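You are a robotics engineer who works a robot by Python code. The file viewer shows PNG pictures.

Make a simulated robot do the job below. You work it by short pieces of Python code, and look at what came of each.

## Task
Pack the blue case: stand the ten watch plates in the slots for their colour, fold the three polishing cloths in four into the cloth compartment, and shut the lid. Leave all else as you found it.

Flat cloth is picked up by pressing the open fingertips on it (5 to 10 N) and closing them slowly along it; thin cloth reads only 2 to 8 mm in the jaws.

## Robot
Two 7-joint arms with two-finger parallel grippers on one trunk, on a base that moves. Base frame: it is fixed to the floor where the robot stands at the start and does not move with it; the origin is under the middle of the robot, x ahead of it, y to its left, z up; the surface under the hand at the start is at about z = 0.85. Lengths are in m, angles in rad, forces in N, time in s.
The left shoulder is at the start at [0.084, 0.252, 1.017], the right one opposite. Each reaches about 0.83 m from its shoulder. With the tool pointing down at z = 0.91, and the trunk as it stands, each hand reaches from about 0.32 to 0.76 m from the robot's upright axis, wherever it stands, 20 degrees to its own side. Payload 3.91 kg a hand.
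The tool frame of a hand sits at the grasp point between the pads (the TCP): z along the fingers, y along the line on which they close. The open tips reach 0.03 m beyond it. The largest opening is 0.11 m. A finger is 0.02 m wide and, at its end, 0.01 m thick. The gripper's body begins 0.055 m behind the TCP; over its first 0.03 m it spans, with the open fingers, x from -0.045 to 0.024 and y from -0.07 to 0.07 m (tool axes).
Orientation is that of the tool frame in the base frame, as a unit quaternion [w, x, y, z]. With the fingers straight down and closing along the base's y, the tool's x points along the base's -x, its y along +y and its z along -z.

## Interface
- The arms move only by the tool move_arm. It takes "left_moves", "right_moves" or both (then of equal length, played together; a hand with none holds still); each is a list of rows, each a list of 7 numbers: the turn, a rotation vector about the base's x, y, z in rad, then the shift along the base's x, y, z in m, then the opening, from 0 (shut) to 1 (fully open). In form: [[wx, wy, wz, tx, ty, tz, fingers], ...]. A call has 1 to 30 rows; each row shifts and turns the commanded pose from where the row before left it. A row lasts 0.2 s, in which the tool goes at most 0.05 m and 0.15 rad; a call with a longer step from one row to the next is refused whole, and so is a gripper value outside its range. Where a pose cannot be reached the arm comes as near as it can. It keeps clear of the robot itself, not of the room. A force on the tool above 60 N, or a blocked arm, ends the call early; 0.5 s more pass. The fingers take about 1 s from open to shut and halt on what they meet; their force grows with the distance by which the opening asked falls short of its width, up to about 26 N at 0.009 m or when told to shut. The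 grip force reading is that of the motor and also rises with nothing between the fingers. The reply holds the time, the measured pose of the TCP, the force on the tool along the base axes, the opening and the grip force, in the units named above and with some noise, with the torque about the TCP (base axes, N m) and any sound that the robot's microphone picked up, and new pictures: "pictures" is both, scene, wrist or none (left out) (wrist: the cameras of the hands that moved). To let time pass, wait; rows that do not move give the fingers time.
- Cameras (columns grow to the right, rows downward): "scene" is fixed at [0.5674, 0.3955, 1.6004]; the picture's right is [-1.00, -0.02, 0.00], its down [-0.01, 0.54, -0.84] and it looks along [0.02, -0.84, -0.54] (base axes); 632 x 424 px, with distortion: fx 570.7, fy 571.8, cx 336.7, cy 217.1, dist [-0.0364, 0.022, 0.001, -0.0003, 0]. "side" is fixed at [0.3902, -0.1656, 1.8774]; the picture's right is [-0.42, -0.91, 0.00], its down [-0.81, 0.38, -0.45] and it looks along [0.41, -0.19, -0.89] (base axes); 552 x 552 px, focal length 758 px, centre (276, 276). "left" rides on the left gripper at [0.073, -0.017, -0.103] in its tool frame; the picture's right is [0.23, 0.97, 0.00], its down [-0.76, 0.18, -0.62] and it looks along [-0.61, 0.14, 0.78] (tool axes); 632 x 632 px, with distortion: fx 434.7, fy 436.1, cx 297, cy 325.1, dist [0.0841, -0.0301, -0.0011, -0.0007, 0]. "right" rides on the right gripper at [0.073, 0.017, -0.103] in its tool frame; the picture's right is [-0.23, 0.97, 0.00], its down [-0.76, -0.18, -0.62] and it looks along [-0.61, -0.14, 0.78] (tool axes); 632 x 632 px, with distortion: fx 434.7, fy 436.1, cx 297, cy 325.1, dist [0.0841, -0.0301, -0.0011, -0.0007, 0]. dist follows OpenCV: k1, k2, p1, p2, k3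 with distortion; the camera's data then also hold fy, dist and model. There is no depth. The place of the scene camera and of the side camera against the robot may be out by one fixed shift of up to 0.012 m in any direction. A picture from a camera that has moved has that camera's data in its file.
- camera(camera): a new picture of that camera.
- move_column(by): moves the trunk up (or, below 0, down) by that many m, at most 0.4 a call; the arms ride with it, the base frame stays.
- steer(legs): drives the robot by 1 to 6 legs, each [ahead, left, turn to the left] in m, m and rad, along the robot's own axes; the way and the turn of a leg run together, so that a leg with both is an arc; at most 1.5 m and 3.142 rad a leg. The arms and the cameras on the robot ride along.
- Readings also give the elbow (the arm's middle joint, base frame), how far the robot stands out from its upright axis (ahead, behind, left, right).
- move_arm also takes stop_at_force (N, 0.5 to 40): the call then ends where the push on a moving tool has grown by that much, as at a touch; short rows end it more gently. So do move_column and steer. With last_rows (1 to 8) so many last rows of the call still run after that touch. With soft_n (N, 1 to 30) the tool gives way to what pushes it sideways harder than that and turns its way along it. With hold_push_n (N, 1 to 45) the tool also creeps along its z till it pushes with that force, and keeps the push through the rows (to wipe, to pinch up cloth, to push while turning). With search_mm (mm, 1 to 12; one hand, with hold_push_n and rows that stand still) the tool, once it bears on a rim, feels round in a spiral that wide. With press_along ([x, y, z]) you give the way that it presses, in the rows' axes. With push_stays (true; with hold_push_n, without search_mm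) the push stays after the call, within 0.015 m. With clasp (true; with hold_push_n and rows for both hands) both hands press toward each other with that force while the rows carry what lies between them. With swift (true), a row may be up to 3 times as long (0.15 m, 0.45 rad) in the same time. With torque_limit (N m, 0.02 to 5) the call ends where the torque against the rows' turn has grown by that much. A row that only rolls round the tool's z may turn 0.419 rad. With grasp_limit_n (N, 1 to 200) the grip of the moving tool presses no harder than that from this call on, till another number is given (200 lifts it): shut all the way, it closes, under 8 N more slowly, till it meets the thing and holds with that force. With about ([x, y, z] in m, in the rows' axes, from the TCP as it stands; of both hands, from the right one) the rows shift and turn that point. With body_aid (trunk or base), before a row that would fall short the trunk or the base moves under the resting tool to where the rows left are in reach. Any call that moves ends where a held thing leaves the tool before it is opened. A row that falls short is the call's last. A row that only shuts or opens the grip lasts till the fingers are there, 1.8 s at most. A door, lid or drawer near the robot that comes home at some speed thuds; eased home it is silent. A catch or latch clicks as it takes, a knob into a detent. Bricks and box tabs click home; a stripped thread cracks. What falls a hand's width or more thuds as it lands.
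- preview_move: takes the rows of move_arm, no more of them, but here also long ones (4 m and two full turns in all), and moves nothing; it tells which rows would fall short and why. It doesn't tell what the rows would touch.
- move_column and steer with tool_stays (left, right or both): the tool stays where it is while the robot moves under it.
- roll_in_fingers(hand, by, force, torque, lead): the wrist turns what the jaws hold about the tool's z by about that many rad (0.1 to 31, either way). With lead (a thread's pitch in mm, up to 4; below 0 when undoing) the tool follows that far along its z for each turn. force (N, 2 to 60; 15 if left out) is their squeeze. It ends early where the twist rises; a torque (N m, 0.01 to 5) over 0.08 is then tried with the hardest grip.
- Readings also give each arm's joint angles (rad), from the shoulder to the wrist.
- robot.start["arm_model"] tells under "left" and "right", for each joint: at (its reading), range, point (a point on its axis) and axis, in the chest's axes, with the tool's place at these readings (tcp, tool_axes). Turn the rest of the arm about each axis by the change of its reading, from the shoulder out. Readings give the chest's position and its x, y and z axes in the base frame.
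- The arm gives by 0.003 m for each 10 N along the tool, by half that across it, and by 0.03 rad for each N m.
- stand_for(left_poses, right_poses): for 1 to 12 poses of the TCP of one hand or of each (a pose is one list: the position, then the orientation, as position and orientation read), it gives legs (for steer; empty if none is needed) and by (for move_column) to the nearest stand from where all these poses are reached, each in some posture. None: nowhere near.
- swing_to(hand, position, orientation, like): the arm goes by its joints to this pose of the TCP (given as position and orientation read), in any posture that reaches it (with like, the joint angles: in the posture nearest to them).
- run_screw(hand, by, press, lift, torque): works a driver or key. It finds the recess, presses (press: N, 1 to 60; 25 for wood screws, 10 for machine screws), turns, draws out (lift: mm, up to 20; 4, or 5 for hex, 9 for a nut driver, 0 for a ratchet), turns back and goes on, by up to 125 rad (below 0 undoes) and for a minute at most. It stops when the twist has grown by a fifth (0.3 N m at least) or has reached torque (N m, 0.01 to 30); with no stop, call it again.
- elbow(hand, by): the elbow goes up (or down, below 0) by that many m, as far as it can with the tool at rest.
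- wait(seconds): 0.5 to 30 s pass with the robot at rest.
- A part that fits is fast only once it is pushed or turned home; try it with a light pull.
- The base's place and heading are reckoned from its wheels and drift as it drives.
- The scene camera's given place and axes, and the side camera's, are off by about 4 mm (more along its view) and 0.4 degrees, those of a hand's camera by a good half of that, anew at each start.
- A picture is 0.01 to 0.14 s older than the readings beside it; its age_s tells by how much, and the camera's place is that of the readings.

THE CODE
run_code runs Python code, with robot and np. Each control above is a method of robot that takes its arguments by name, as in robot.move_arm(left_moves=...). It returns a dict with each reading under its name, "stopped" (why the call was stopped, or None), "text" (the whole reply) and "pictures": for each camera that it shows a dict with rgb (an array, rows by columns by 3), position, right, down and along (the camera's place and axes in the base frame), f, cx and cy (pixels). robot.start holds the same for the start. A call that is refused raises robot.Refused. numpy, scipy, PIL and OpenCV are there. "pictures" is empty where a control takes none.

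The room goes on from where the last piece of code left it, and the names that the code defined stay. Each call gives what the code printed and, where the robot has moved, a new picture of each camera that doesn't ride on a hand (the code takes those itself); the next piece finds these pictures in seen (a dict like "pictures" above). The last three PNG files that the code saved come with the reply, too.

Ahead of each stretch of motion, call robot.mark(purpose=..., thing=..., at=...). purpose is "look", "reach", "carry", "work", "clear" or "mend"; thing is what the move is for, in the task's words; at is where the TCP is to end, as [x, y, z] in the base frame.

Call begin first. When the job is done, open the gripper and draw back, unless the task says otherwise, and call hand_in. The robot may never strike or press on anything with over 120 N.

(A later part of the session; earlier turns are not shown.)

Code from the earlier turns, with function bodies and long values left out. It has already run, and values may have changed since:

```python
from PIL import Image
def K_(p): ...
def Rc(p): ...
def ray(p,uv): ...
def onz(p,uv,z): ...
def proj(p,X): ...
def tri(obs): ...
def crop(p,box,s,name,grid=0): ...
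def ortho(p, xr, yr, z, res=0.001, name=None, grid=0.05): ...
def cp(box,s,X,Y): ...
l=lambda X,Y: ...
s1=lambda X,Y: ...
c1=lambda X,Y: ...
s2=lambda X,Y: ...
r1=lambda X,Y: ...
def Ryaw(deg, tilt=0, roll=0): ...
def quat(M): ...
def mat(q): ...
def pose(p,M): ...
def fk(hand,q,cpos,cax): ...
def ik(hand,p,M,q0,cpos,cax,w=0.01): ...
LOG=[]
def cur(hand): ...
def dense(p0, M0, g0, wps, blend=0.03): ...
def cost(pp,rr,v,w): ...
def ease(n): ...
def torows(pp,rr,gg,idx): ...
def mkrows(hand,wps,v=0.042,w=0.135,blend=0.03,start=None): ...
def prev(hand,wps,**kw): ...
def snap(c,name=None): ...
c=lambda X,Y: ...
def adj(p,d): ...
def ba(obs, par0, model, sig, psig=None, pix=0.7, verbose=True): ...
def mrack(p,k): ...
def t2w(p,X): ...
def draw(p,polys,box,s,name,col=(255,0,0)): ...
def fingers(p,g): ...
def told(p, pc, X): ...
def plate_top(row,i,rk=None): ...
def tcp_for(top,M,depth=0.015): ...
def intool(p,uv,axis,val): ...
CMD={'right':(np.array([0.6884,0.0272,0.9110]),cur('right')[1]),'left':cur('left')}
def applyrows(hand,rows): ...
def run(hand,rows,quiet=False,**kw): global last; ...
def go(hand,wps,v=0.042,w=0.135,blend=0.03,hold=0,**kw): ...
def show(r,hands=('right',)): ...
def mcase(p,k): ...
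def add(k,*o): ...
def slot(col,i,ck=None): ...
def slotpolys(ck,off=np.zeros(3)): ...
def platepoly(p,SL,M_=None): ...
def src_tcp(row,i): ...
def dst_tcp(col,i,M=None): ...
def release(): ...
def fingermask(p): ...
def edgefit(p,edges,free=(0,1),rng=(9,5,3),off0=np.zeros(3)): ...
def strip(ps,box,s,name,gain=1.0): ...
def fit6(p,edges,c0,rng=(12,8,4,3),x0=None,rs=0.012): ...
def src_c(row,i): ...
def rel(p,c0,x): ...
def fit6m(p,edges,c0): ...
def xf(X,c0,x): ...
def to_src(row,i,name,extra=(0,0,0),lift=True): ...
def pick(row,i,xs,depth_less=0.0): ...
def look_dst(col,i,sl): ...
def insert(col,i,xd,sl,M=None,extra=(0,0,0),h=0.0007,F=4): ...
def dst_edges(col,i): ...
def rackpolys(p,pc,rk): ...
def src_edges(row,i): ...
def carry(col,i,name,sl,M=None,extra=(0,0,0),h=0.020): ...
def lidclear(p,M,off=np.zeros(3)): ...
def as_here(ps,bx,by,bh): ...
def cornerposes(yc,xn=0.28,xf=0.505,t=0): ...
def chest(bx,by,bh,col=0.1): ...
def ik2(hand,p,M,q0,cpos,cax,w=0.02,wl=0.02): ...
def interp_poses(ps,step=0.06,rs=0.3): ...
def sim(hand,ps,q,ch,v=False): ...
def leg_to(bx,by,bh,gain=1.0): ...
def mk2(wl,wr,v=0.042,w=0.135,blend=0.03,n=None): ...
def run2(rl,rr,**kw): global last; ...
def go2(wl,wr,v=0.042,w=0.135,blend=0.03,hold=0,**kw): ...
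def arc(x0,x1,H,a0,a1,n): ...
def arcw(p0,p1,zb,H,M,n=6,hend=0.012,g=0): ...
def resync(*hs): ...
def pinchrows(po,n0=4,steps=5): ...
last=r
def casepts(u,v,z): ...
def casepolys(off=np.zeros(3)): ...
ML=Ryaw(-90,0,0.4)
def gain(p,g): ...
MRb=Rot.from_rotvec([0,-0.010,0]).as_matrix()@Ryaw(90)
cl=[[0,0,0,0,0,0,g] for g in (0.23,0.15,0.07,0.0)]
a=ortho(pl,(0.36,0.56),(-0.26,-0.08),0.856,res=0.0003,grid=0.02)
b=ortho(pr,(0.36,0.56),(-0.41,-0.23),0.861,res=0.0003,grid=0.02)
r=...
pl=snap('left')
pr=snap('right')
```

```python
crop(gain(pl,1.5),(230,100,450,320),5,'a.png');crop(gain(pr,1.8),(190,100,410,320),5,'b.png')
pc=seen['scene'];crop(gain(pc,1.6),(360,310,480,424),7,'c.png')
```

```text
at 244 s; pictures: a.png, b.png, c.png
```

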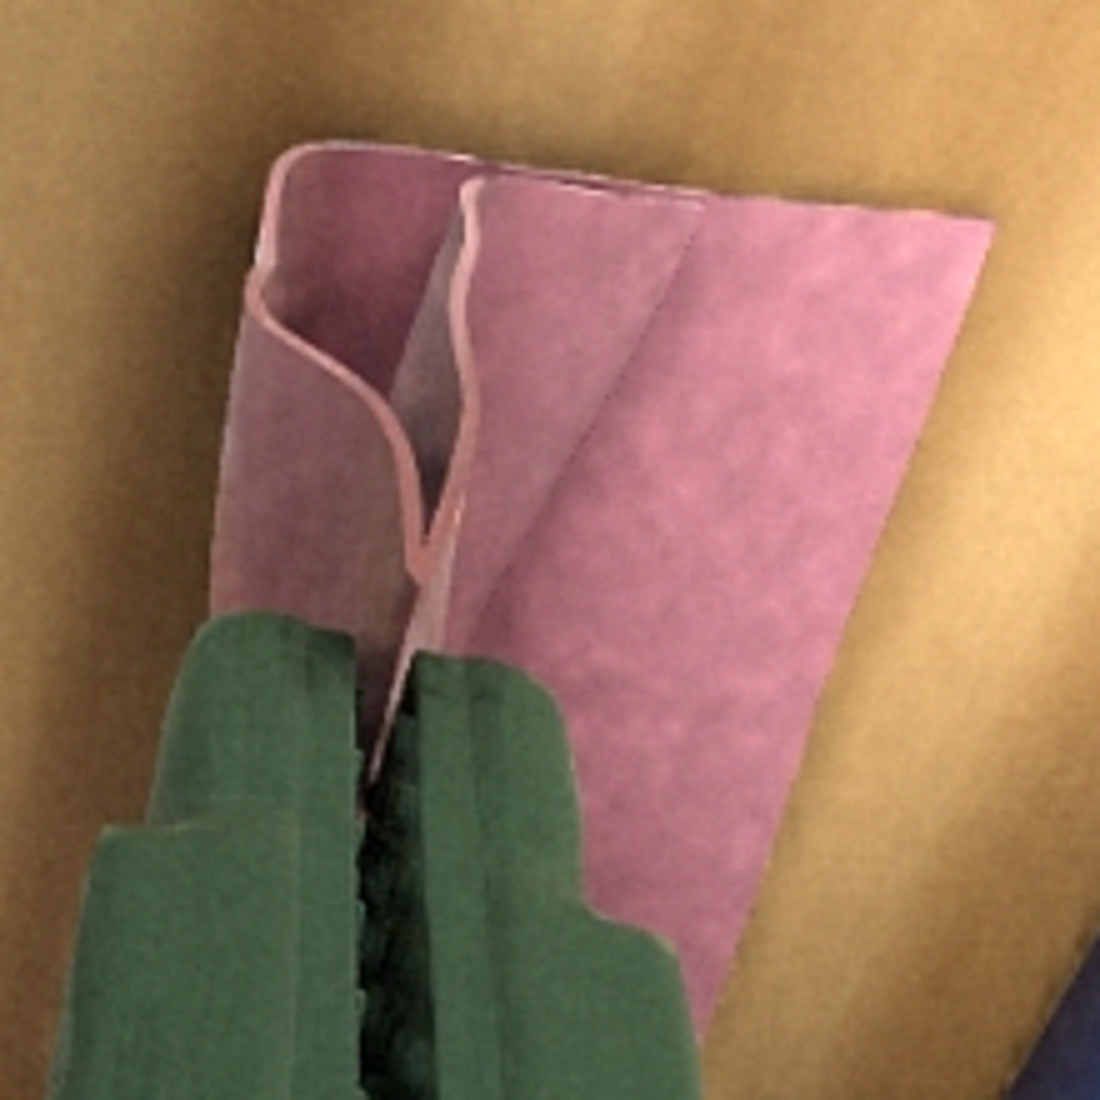

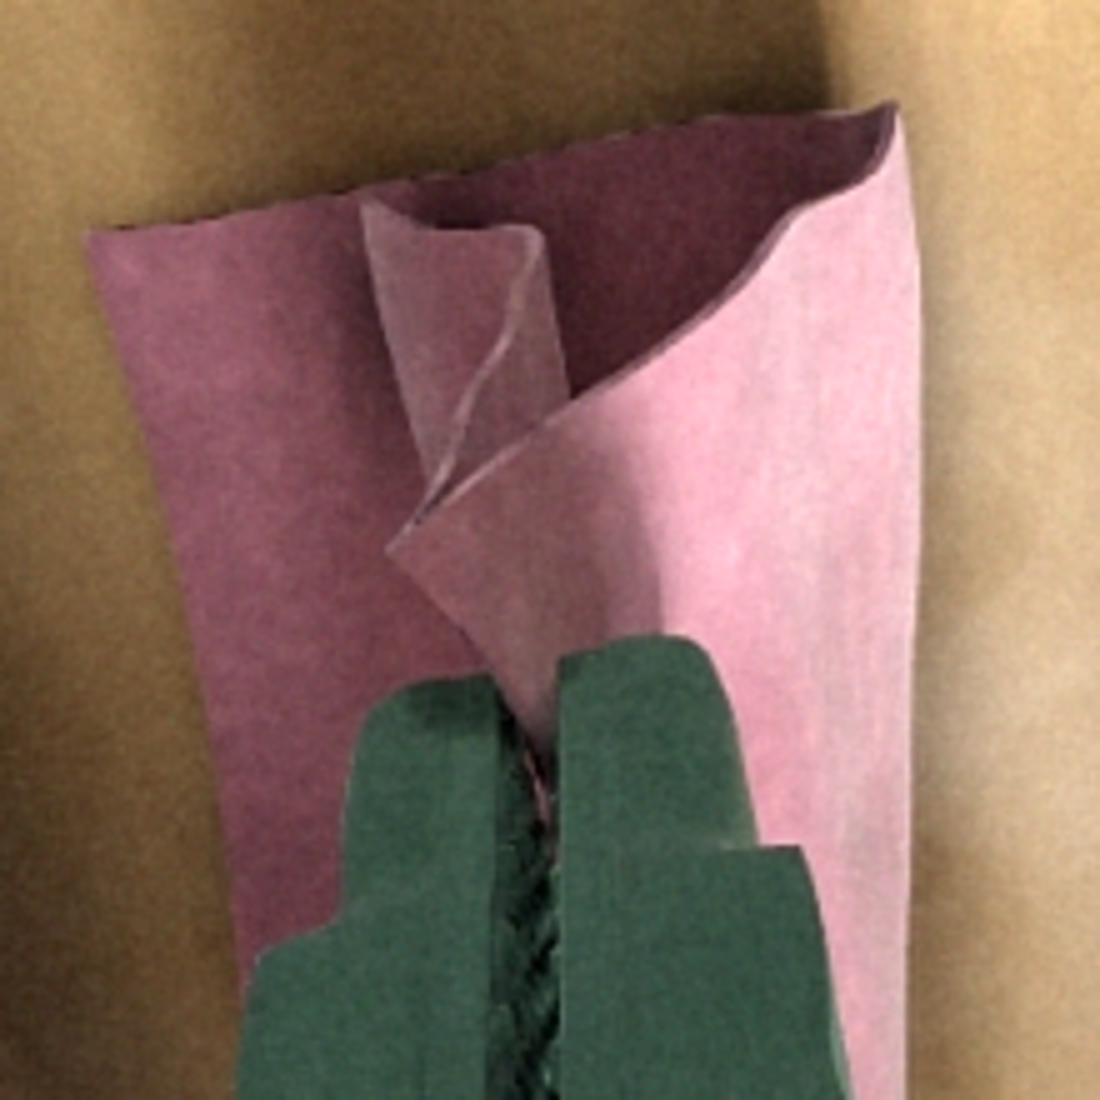

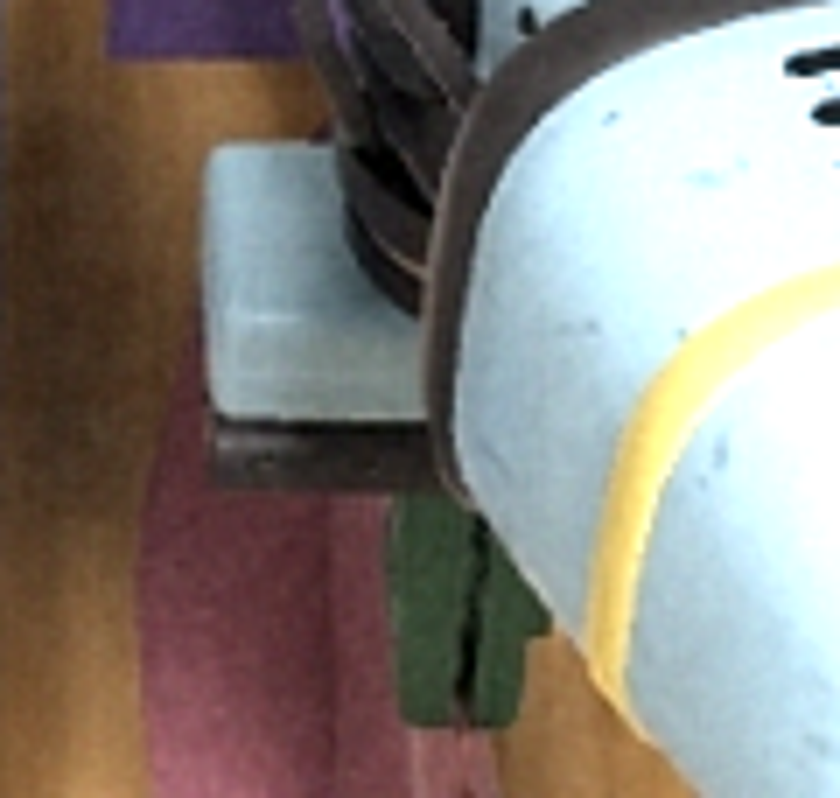

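```python
L_=lambda u,v:(230+u/5-.5,100+v/5-.5); R_=lambda u,v:(190+u/5-.5,100+v/5-.5)
print('L far corner, top corner, flap foot, rear foot',onz(pl,[L_(995,222),L_(705,208),L_(475,185),L_(300,150)],0.853))
print('R far corner, top corner, flap bend, rear foot',onz(pr,[R_(87,232),R_(365,200),R_(535,230),R_(897,105)],0.859))
ps=seen['side']
crop(gain(ps,1.6),(220,470,420,552),6,'a.png')
a=ortho(gain(pl,1.4),(0.38,0.56),(-0.28,-0.08),0.853,res=0.0003,grid=0.02)
b=ortho(gain(pr,1.6),(0.38,0.56),(-0.41,-0.21),0.859,res=0.0003,grid=0.02)
Image.fromarray(np.hstack([a,b])).save('b.png')
ortho(gain(pc,1.6),(0.38,0.58),(-0.42,-0.08),0.853,res=0.0004,grid=0.02,name='c.png');
```

```text
L far corner, top corner, flap foot, rear foot [[ 0.519  -0.117   0.853 ]
 [ 0.4928 -0.1216  0.853 ]
 [ 0.4718 -0.1244  0.853 ]
 [ 0.4556 -0.1252  0.853 ]]
R far corner, top corner, flap bend, rear foot [[ 0.4958 -0.3732  0.859 ]
 [ 0.4701 -0.3703  0.859 ]
 [ 0.4556 -0.3644  0.859 ]
 [ 0.4222 -0.3672  0.859 ]]
at 244 s; pictures: a.png, b.png, c.png
```

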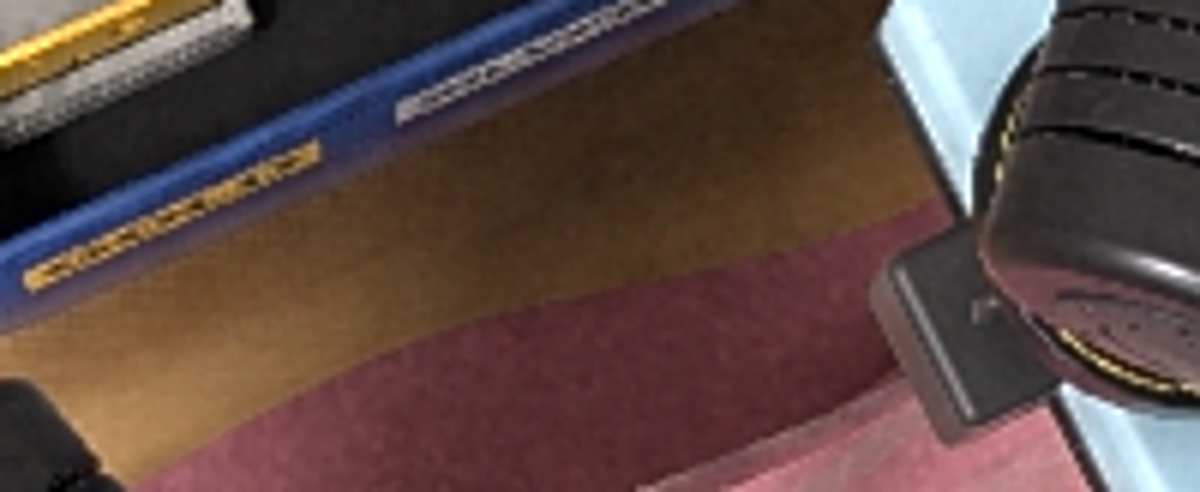

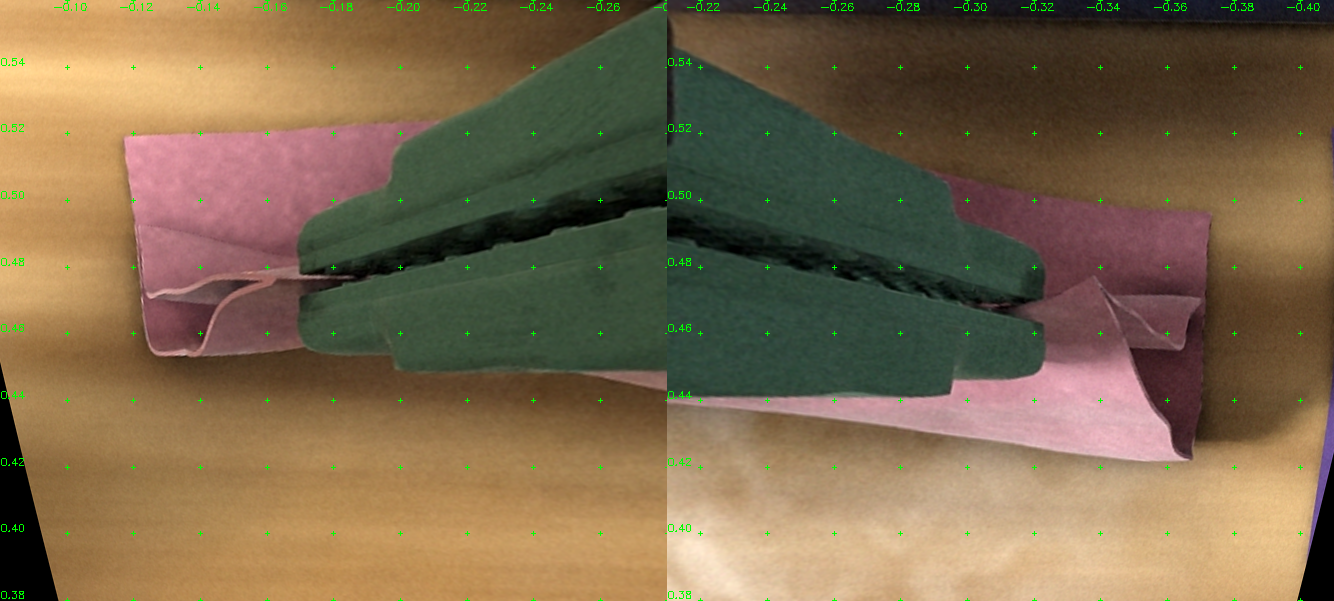

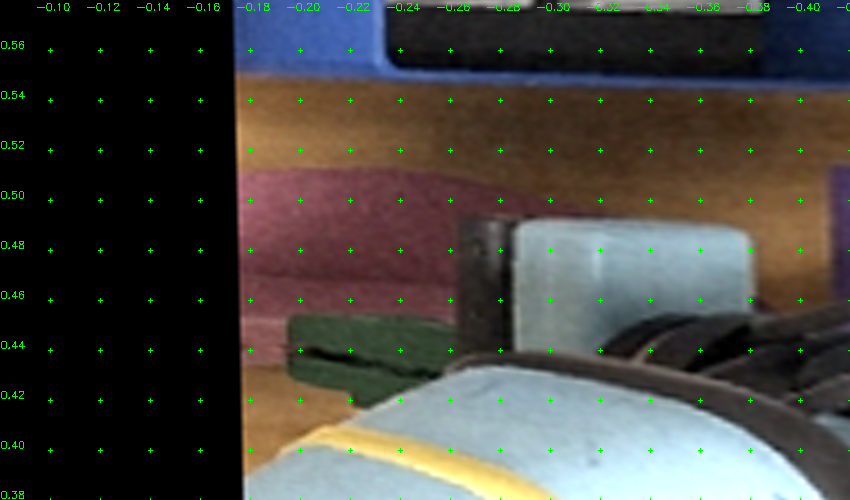

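```python
robot.mark(purpose='work',thing='pink polishing cloth, first fold',at=[0.488,-0.351,0.980])
r=go2([([0.466,-0.143,0.982],ML,0),([0.497,-0.1425,0.985],ML,0)],
      [([0.460,-0.351,0.979],MRb,0),([0.488,-0.3515,0.981],MRb,0)],v=0.012,blend=0.012,hold=2)
pl=snap('left');pr=snap('right')
crop(gain(pl,1.5),(230,70,450,290),4,'a.png');crop(gain(pr,1.8),(190,70,410,290),4,'b.png')
Image.fromarray(np.hstack([np.array(Image.open('a.png')),np.array(Image.open('b.png'))])).save('a.png')
a=ortho(gain(pl,1.4),(0.38,0.56),(-0.28,-0.08),0.853,res=0.0003,grid=0.02)
b=ortho(gain(pr,1.6),(0.38,0.56),(-0.41,-0.21),0.859,res=0.0003,grid=0.02)
Image.fromarray(np.hstack([a,b])).save('b.png')
```

```text
t=246.5 stop=None | l p=[0.4977, -0.1427, 0.9837] F=[0.2, -0.1, 0.4] T=[-0.08, 0.03, 0.01] gap=0.0022 gf=17.9 | r p=[0.4878, -0.3517, 0.9795] F=[0.4, 0.9, 0.1] T=[-0.06, 0.06, -0.01] gap=0.0022 gf=19.7
at 247 s; pictures: scene, side, a.png, b.png
```

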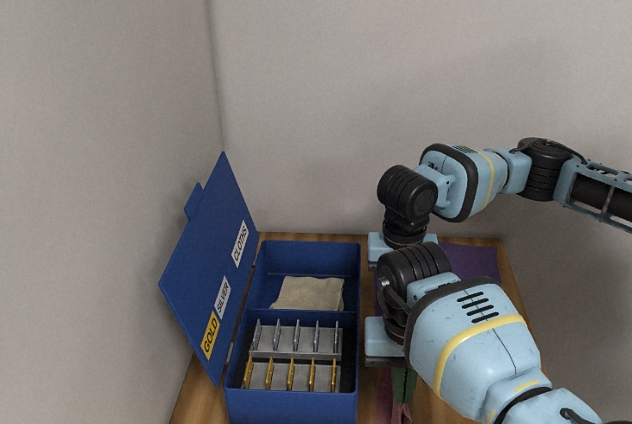

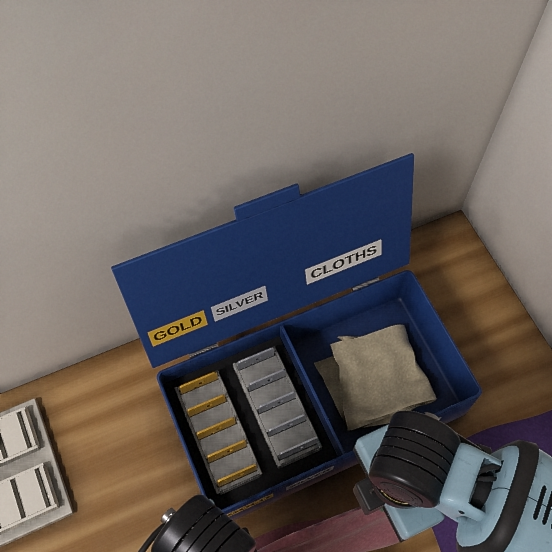

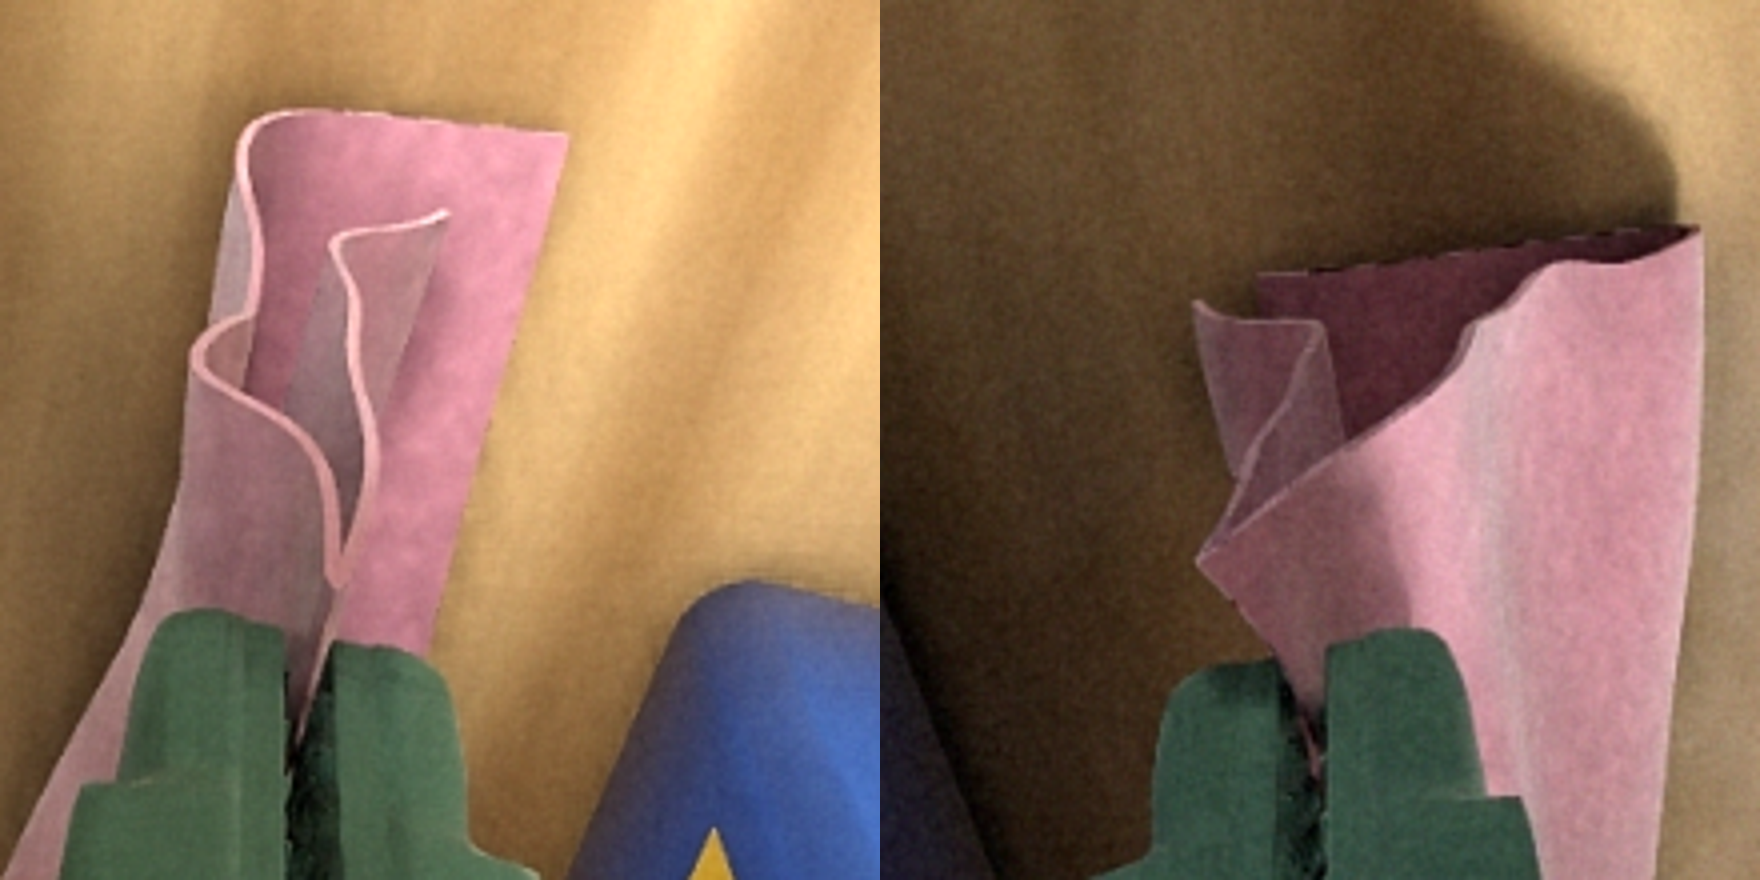

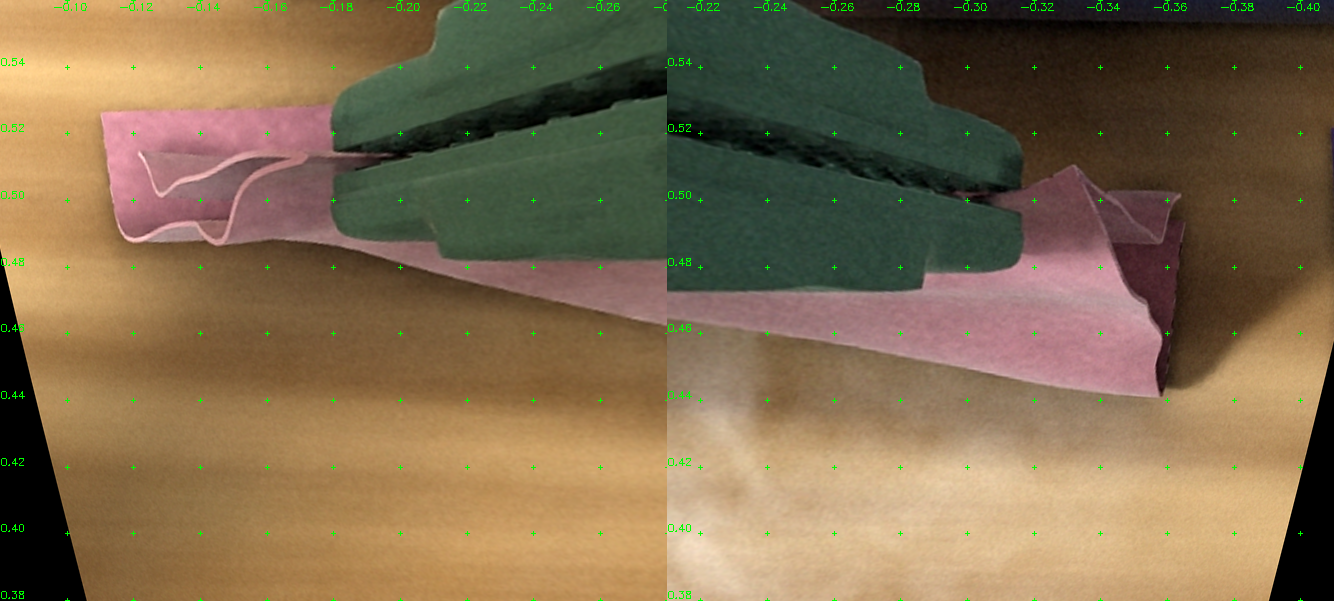

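```python
robot.mark(purpose='work',thing='pink polishing cloth, first fold',at=[0.426,-0.347,0.902])
r=go2([([0.506,-0.139,0.972],ML,0),([0.498,-0.138,0.959],ML,0),([0.437,-0.138,0.897],ML,0)],
      [([0.483,-0.348,0.963],MRb,0),([0.471,-0.347,0.946],MRb,0),([0.426,-0.347,0.902],MRb,0)],v=0.012,blend=0.01,hold=1)
pl=snap('left');pr=snap('right')
Image.fromarray(np.hstack([gain(pl,1.3)['rgb'],gain(pr,1.5)['rgb']])).save('a.png')
a=ortho(gain(pl,1.4),(0.36,0.56),(-0.28,-0.08),0.853,res=0.0003,grid=0.02)
b=ortho(gain(pr,1.6),(0.36,0.56),(-0.41,-0.21),0.859,res=0.0003,grid=0.02)
Image.fromarray(np.hstack([a,b])).save('b.png')
```

```text
t=249.4 stop=None | l p=[0.4382, -0.1378, 0.8961] F=[0.1, -0.5, 0.0] T=[-0.02, 0.02, 0.01] gap=0.0022 gf=18.0 | r p=[0.4256, -0.3476, 0.9004] F=[0.4, 0.7, 0.1] T=[0.0, 0.03, 0.01] gap=0.0022 gf=20.1
at 250 s; pictures: scene, side, a.png, b.png
```

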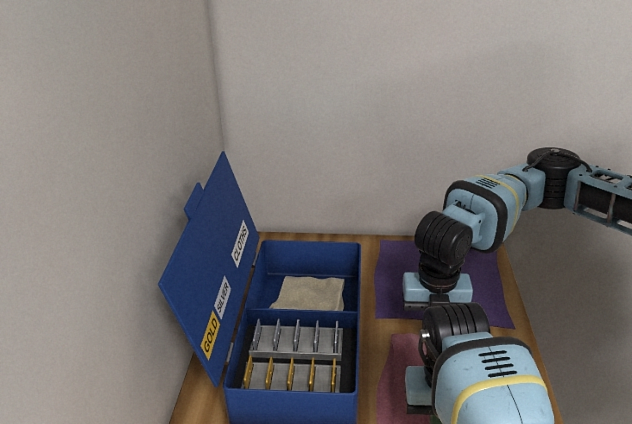

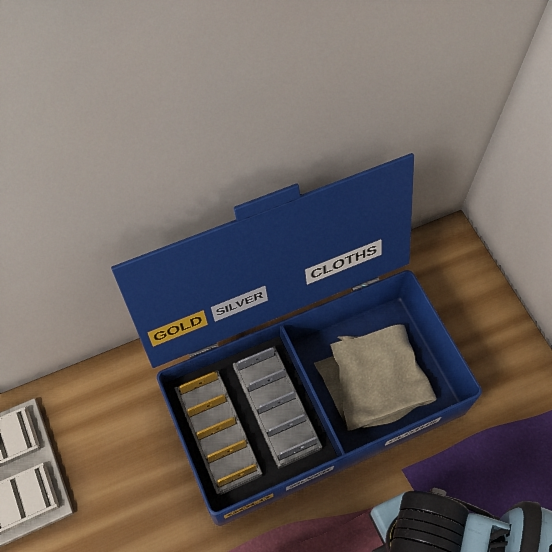

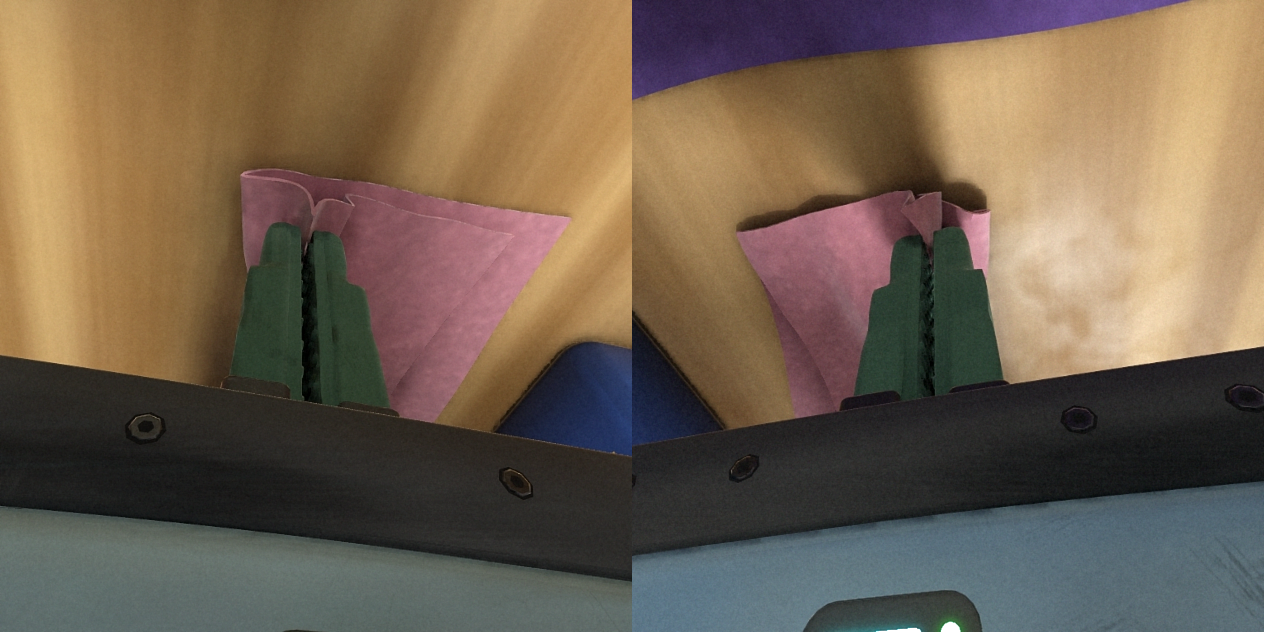

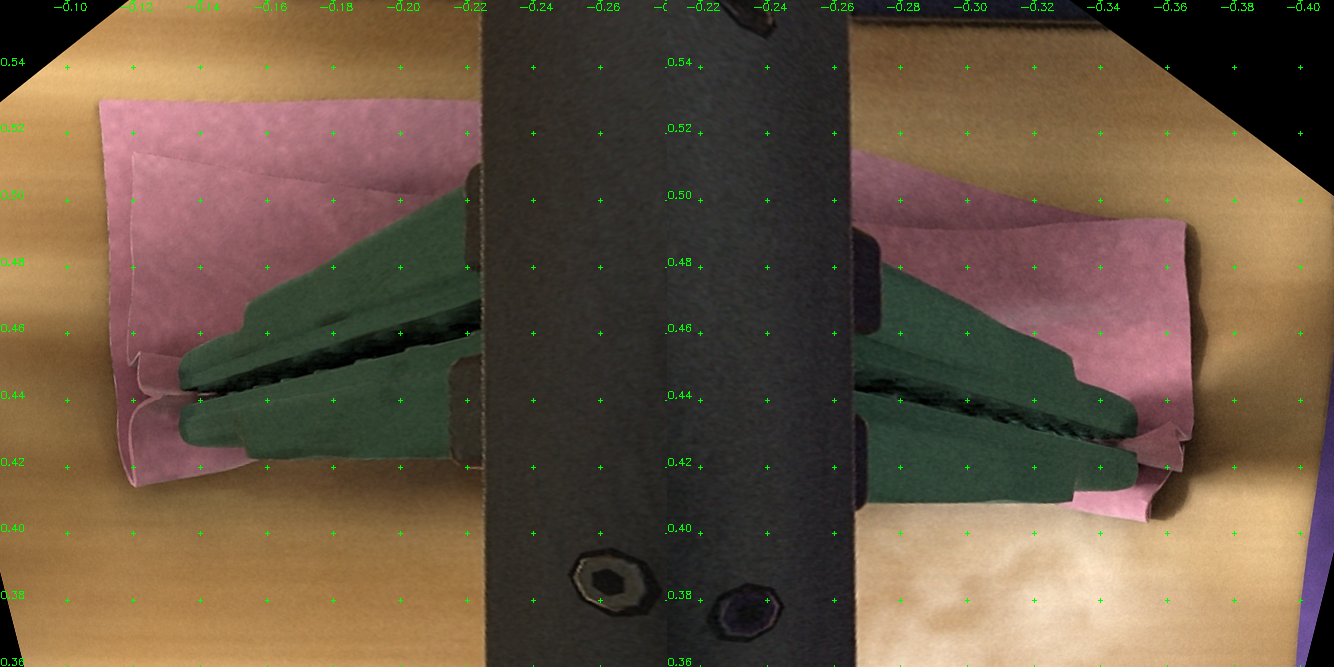

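```python
crop(gain(pl,1.5),(225,150,385,280),6,'a.png');crop(gain(pr,1.8),(230,160,390,290),6,'b.png')
crop(gain(seen['scene'],1.6),(360,310,480,424),7,'c.png')
```

```text
at 250 s; pictures: a.png, b.png, c.png
```

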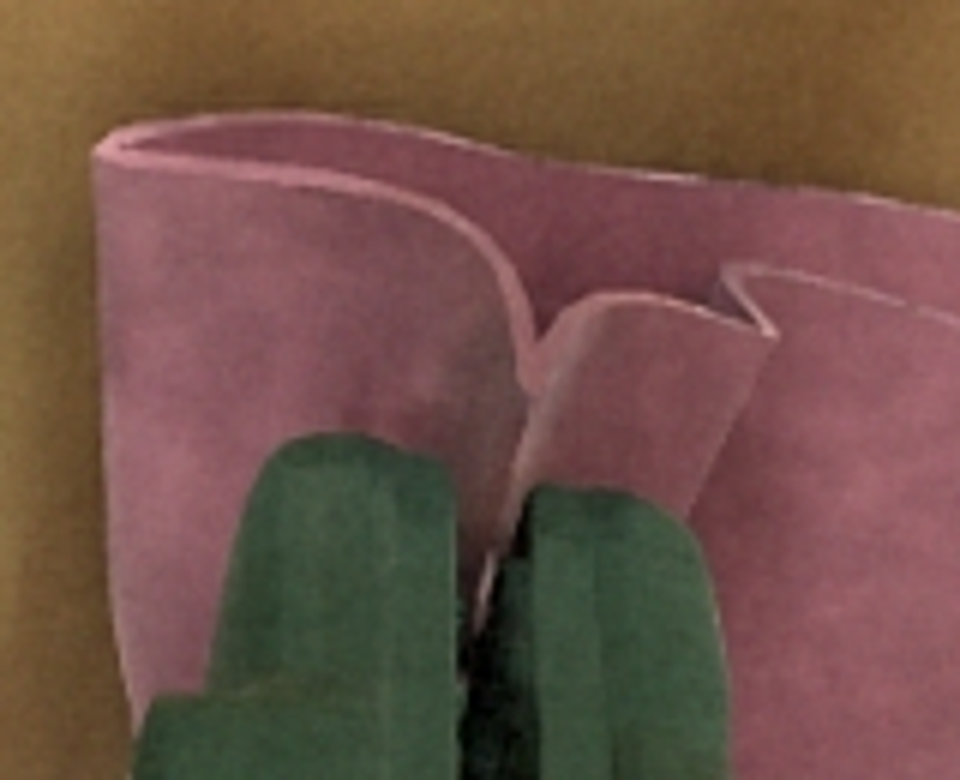

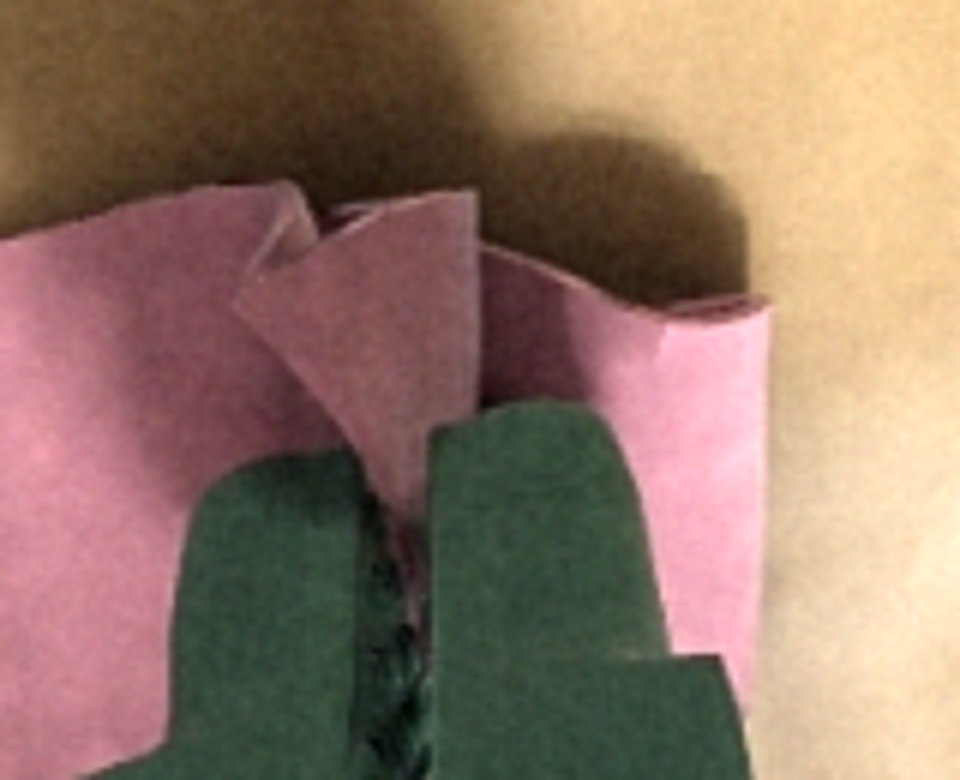

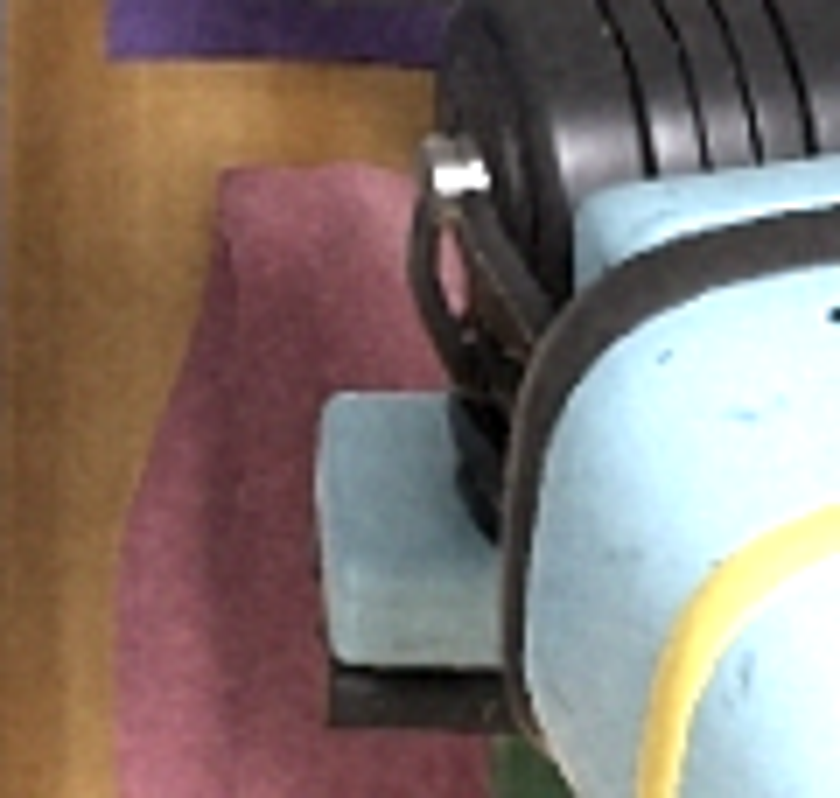

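```python
robot.mark(purpose='work',thing='pink polishing cloth, first fold',at=[0.405,-0.347,0.902])
r=go2([([0.429,-0.137,0.896],ML,0)],[([0.405,-0.347,0.903],MRb,0)],v=0.010)
pl=snap('left');pr=snap('right')
crop(gain(pl,1.5),(205,140,425,300),4,'a.png');crop(gain(pr,1.8),(190,140,410,300),4,'b.png')
Image.fromarray(np.hstack([np.array(Image.open('a.png')),np.array(Image.open('b.png'))])).save('a.png')
a=ortho(gain(pl,1.4),(0.36,0.56),(-0.28,-0.08),0.853,res=0.0003,grid=0.02)
b=ortho(gain(pr,1.6),(0.36,0.56),(-0.41,-0.21),0.859,res=0.0003,grid=0.02)
Image.fromarray(np.hstack([a,b])).save('b.png')
```

```text
t=250.7 stop=None | l p=[0.4306, -0.1377, 0.8948] F=[0.0, -1.0, 0.2] T=[-0.07, 0.03, 0.0] gap=0.0022 gf=17.6 | r p=[0.4049, -0.3472, 0.9012] F=[0.8, 1.2, 0.0] T=[0.06, 0.06, 0.0] gap=0.0022 gf=19.2
at 251 s; pictures: scene, side, a.png, b.png
```

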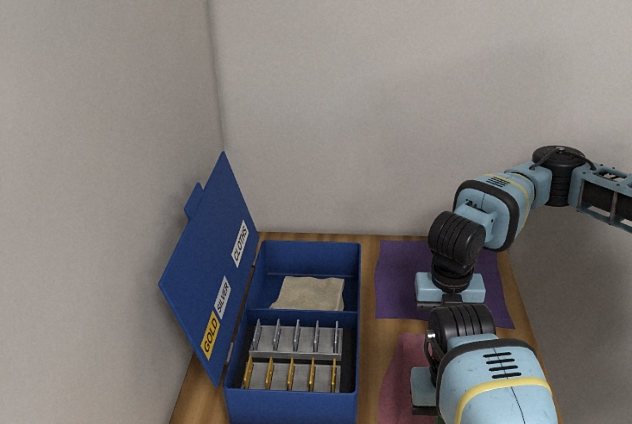

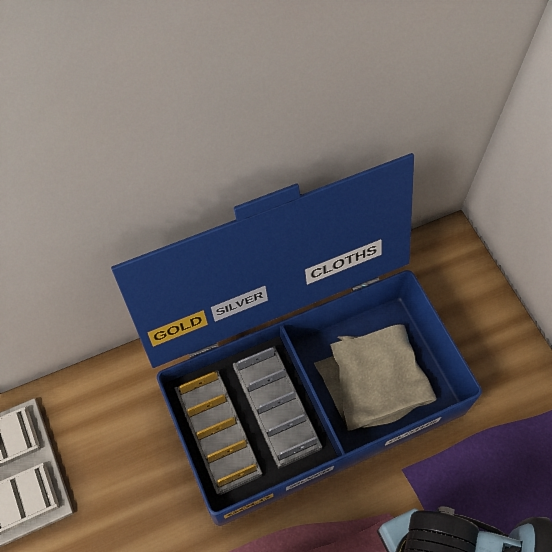

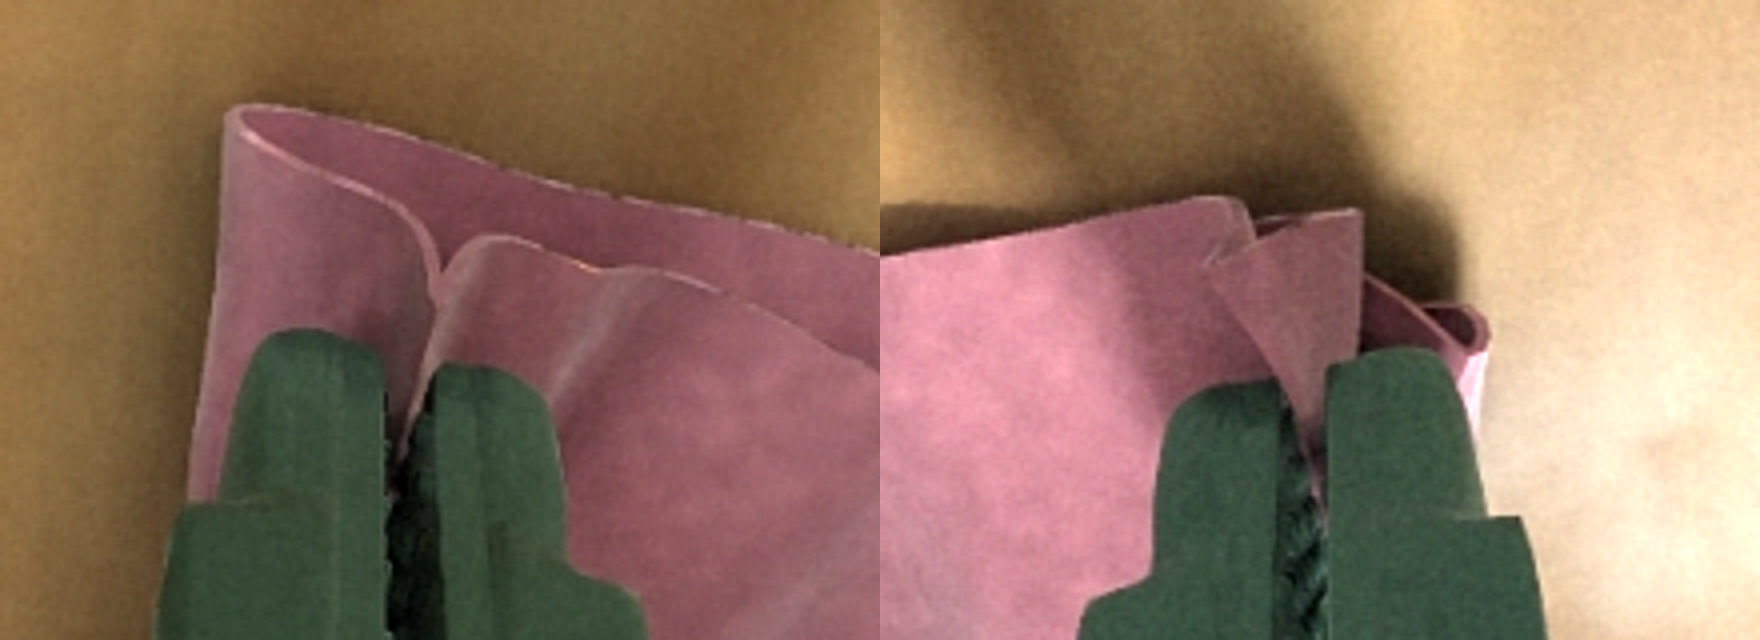

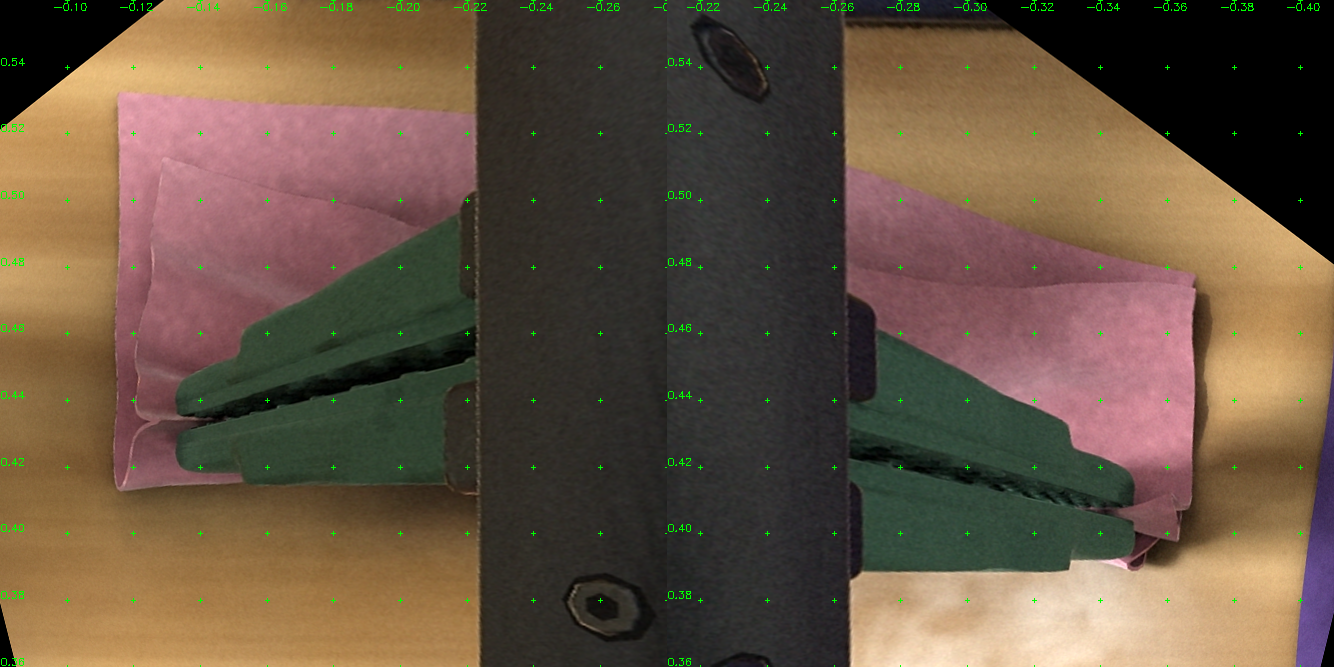

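```python
robot.mark(purpose='clear',thing='pink polishing cloth',at=[0.41,-0.345,0.975])
r=run2([[0,0,0,0,0,0,0.33]],[[0,0,0,0,0,0,0.33]])
r=go2([([0.431,-0.137,0.925],ML,0.33),([0.425,-0.125,0.975],ML,0.33)],[([0.405,-0.347,0.93],MRb,0.33),([0.41,-0.345,0.98],MRb,0.40)],v=0.025)
pl=snap('left');pr=snap('right')
crop(gain(pl,1.5),(205,60,465,400),3,'a.png');crop(gain(pr,1.8),(170,80,430,420),3,'b.png')
Image.fromarray(np.hstack([np.array(Image.open('a.png')),np.array(Image.open('b.png'))])).save('a.png')
a=ortho(gain(pl,1.4),(0.34,0.56),(-0.28,-0.08),0.853,res=0.0003,grid=0.02)
b=ortho(gain(pr,1.6),(0.34,0.56),(-0.41,-0.21),0.859,res=0.0003,grid=0.02)
Image.fromarray(np.hstack([a,b])).save('b.png')
```

```text
t=251.7 stop=None | l p=[0.4307, -0.1364, 0.895] F=[0.0, 0.3, 0.0] T=[-0.04, 0.0, 0.01] gap=0.0362 gf=0.1 | r p=[0.405, -0.3473, 0.9011] F=[0.5, 0.1, -0.2] T=[-0.01, 0.07, 0.01] gap=0.0362 gf=0.1
t=253.2 stop=None | l p=[0.4266, -0.1242, 0.9738] F=[0.3, 0.1, -0.1] T=[-0.01, 0.03, 0.0] gap=0.0362 gf=0.2 | r p=[0.41, -0.3451, 0.9784] F=[0.7, 0.2, -0.2] T=[-0.02, 0.1, 0.0] gap=0.0422 gf=0.0
at 253 s; pictures: scene, side, a.png, b.png
```

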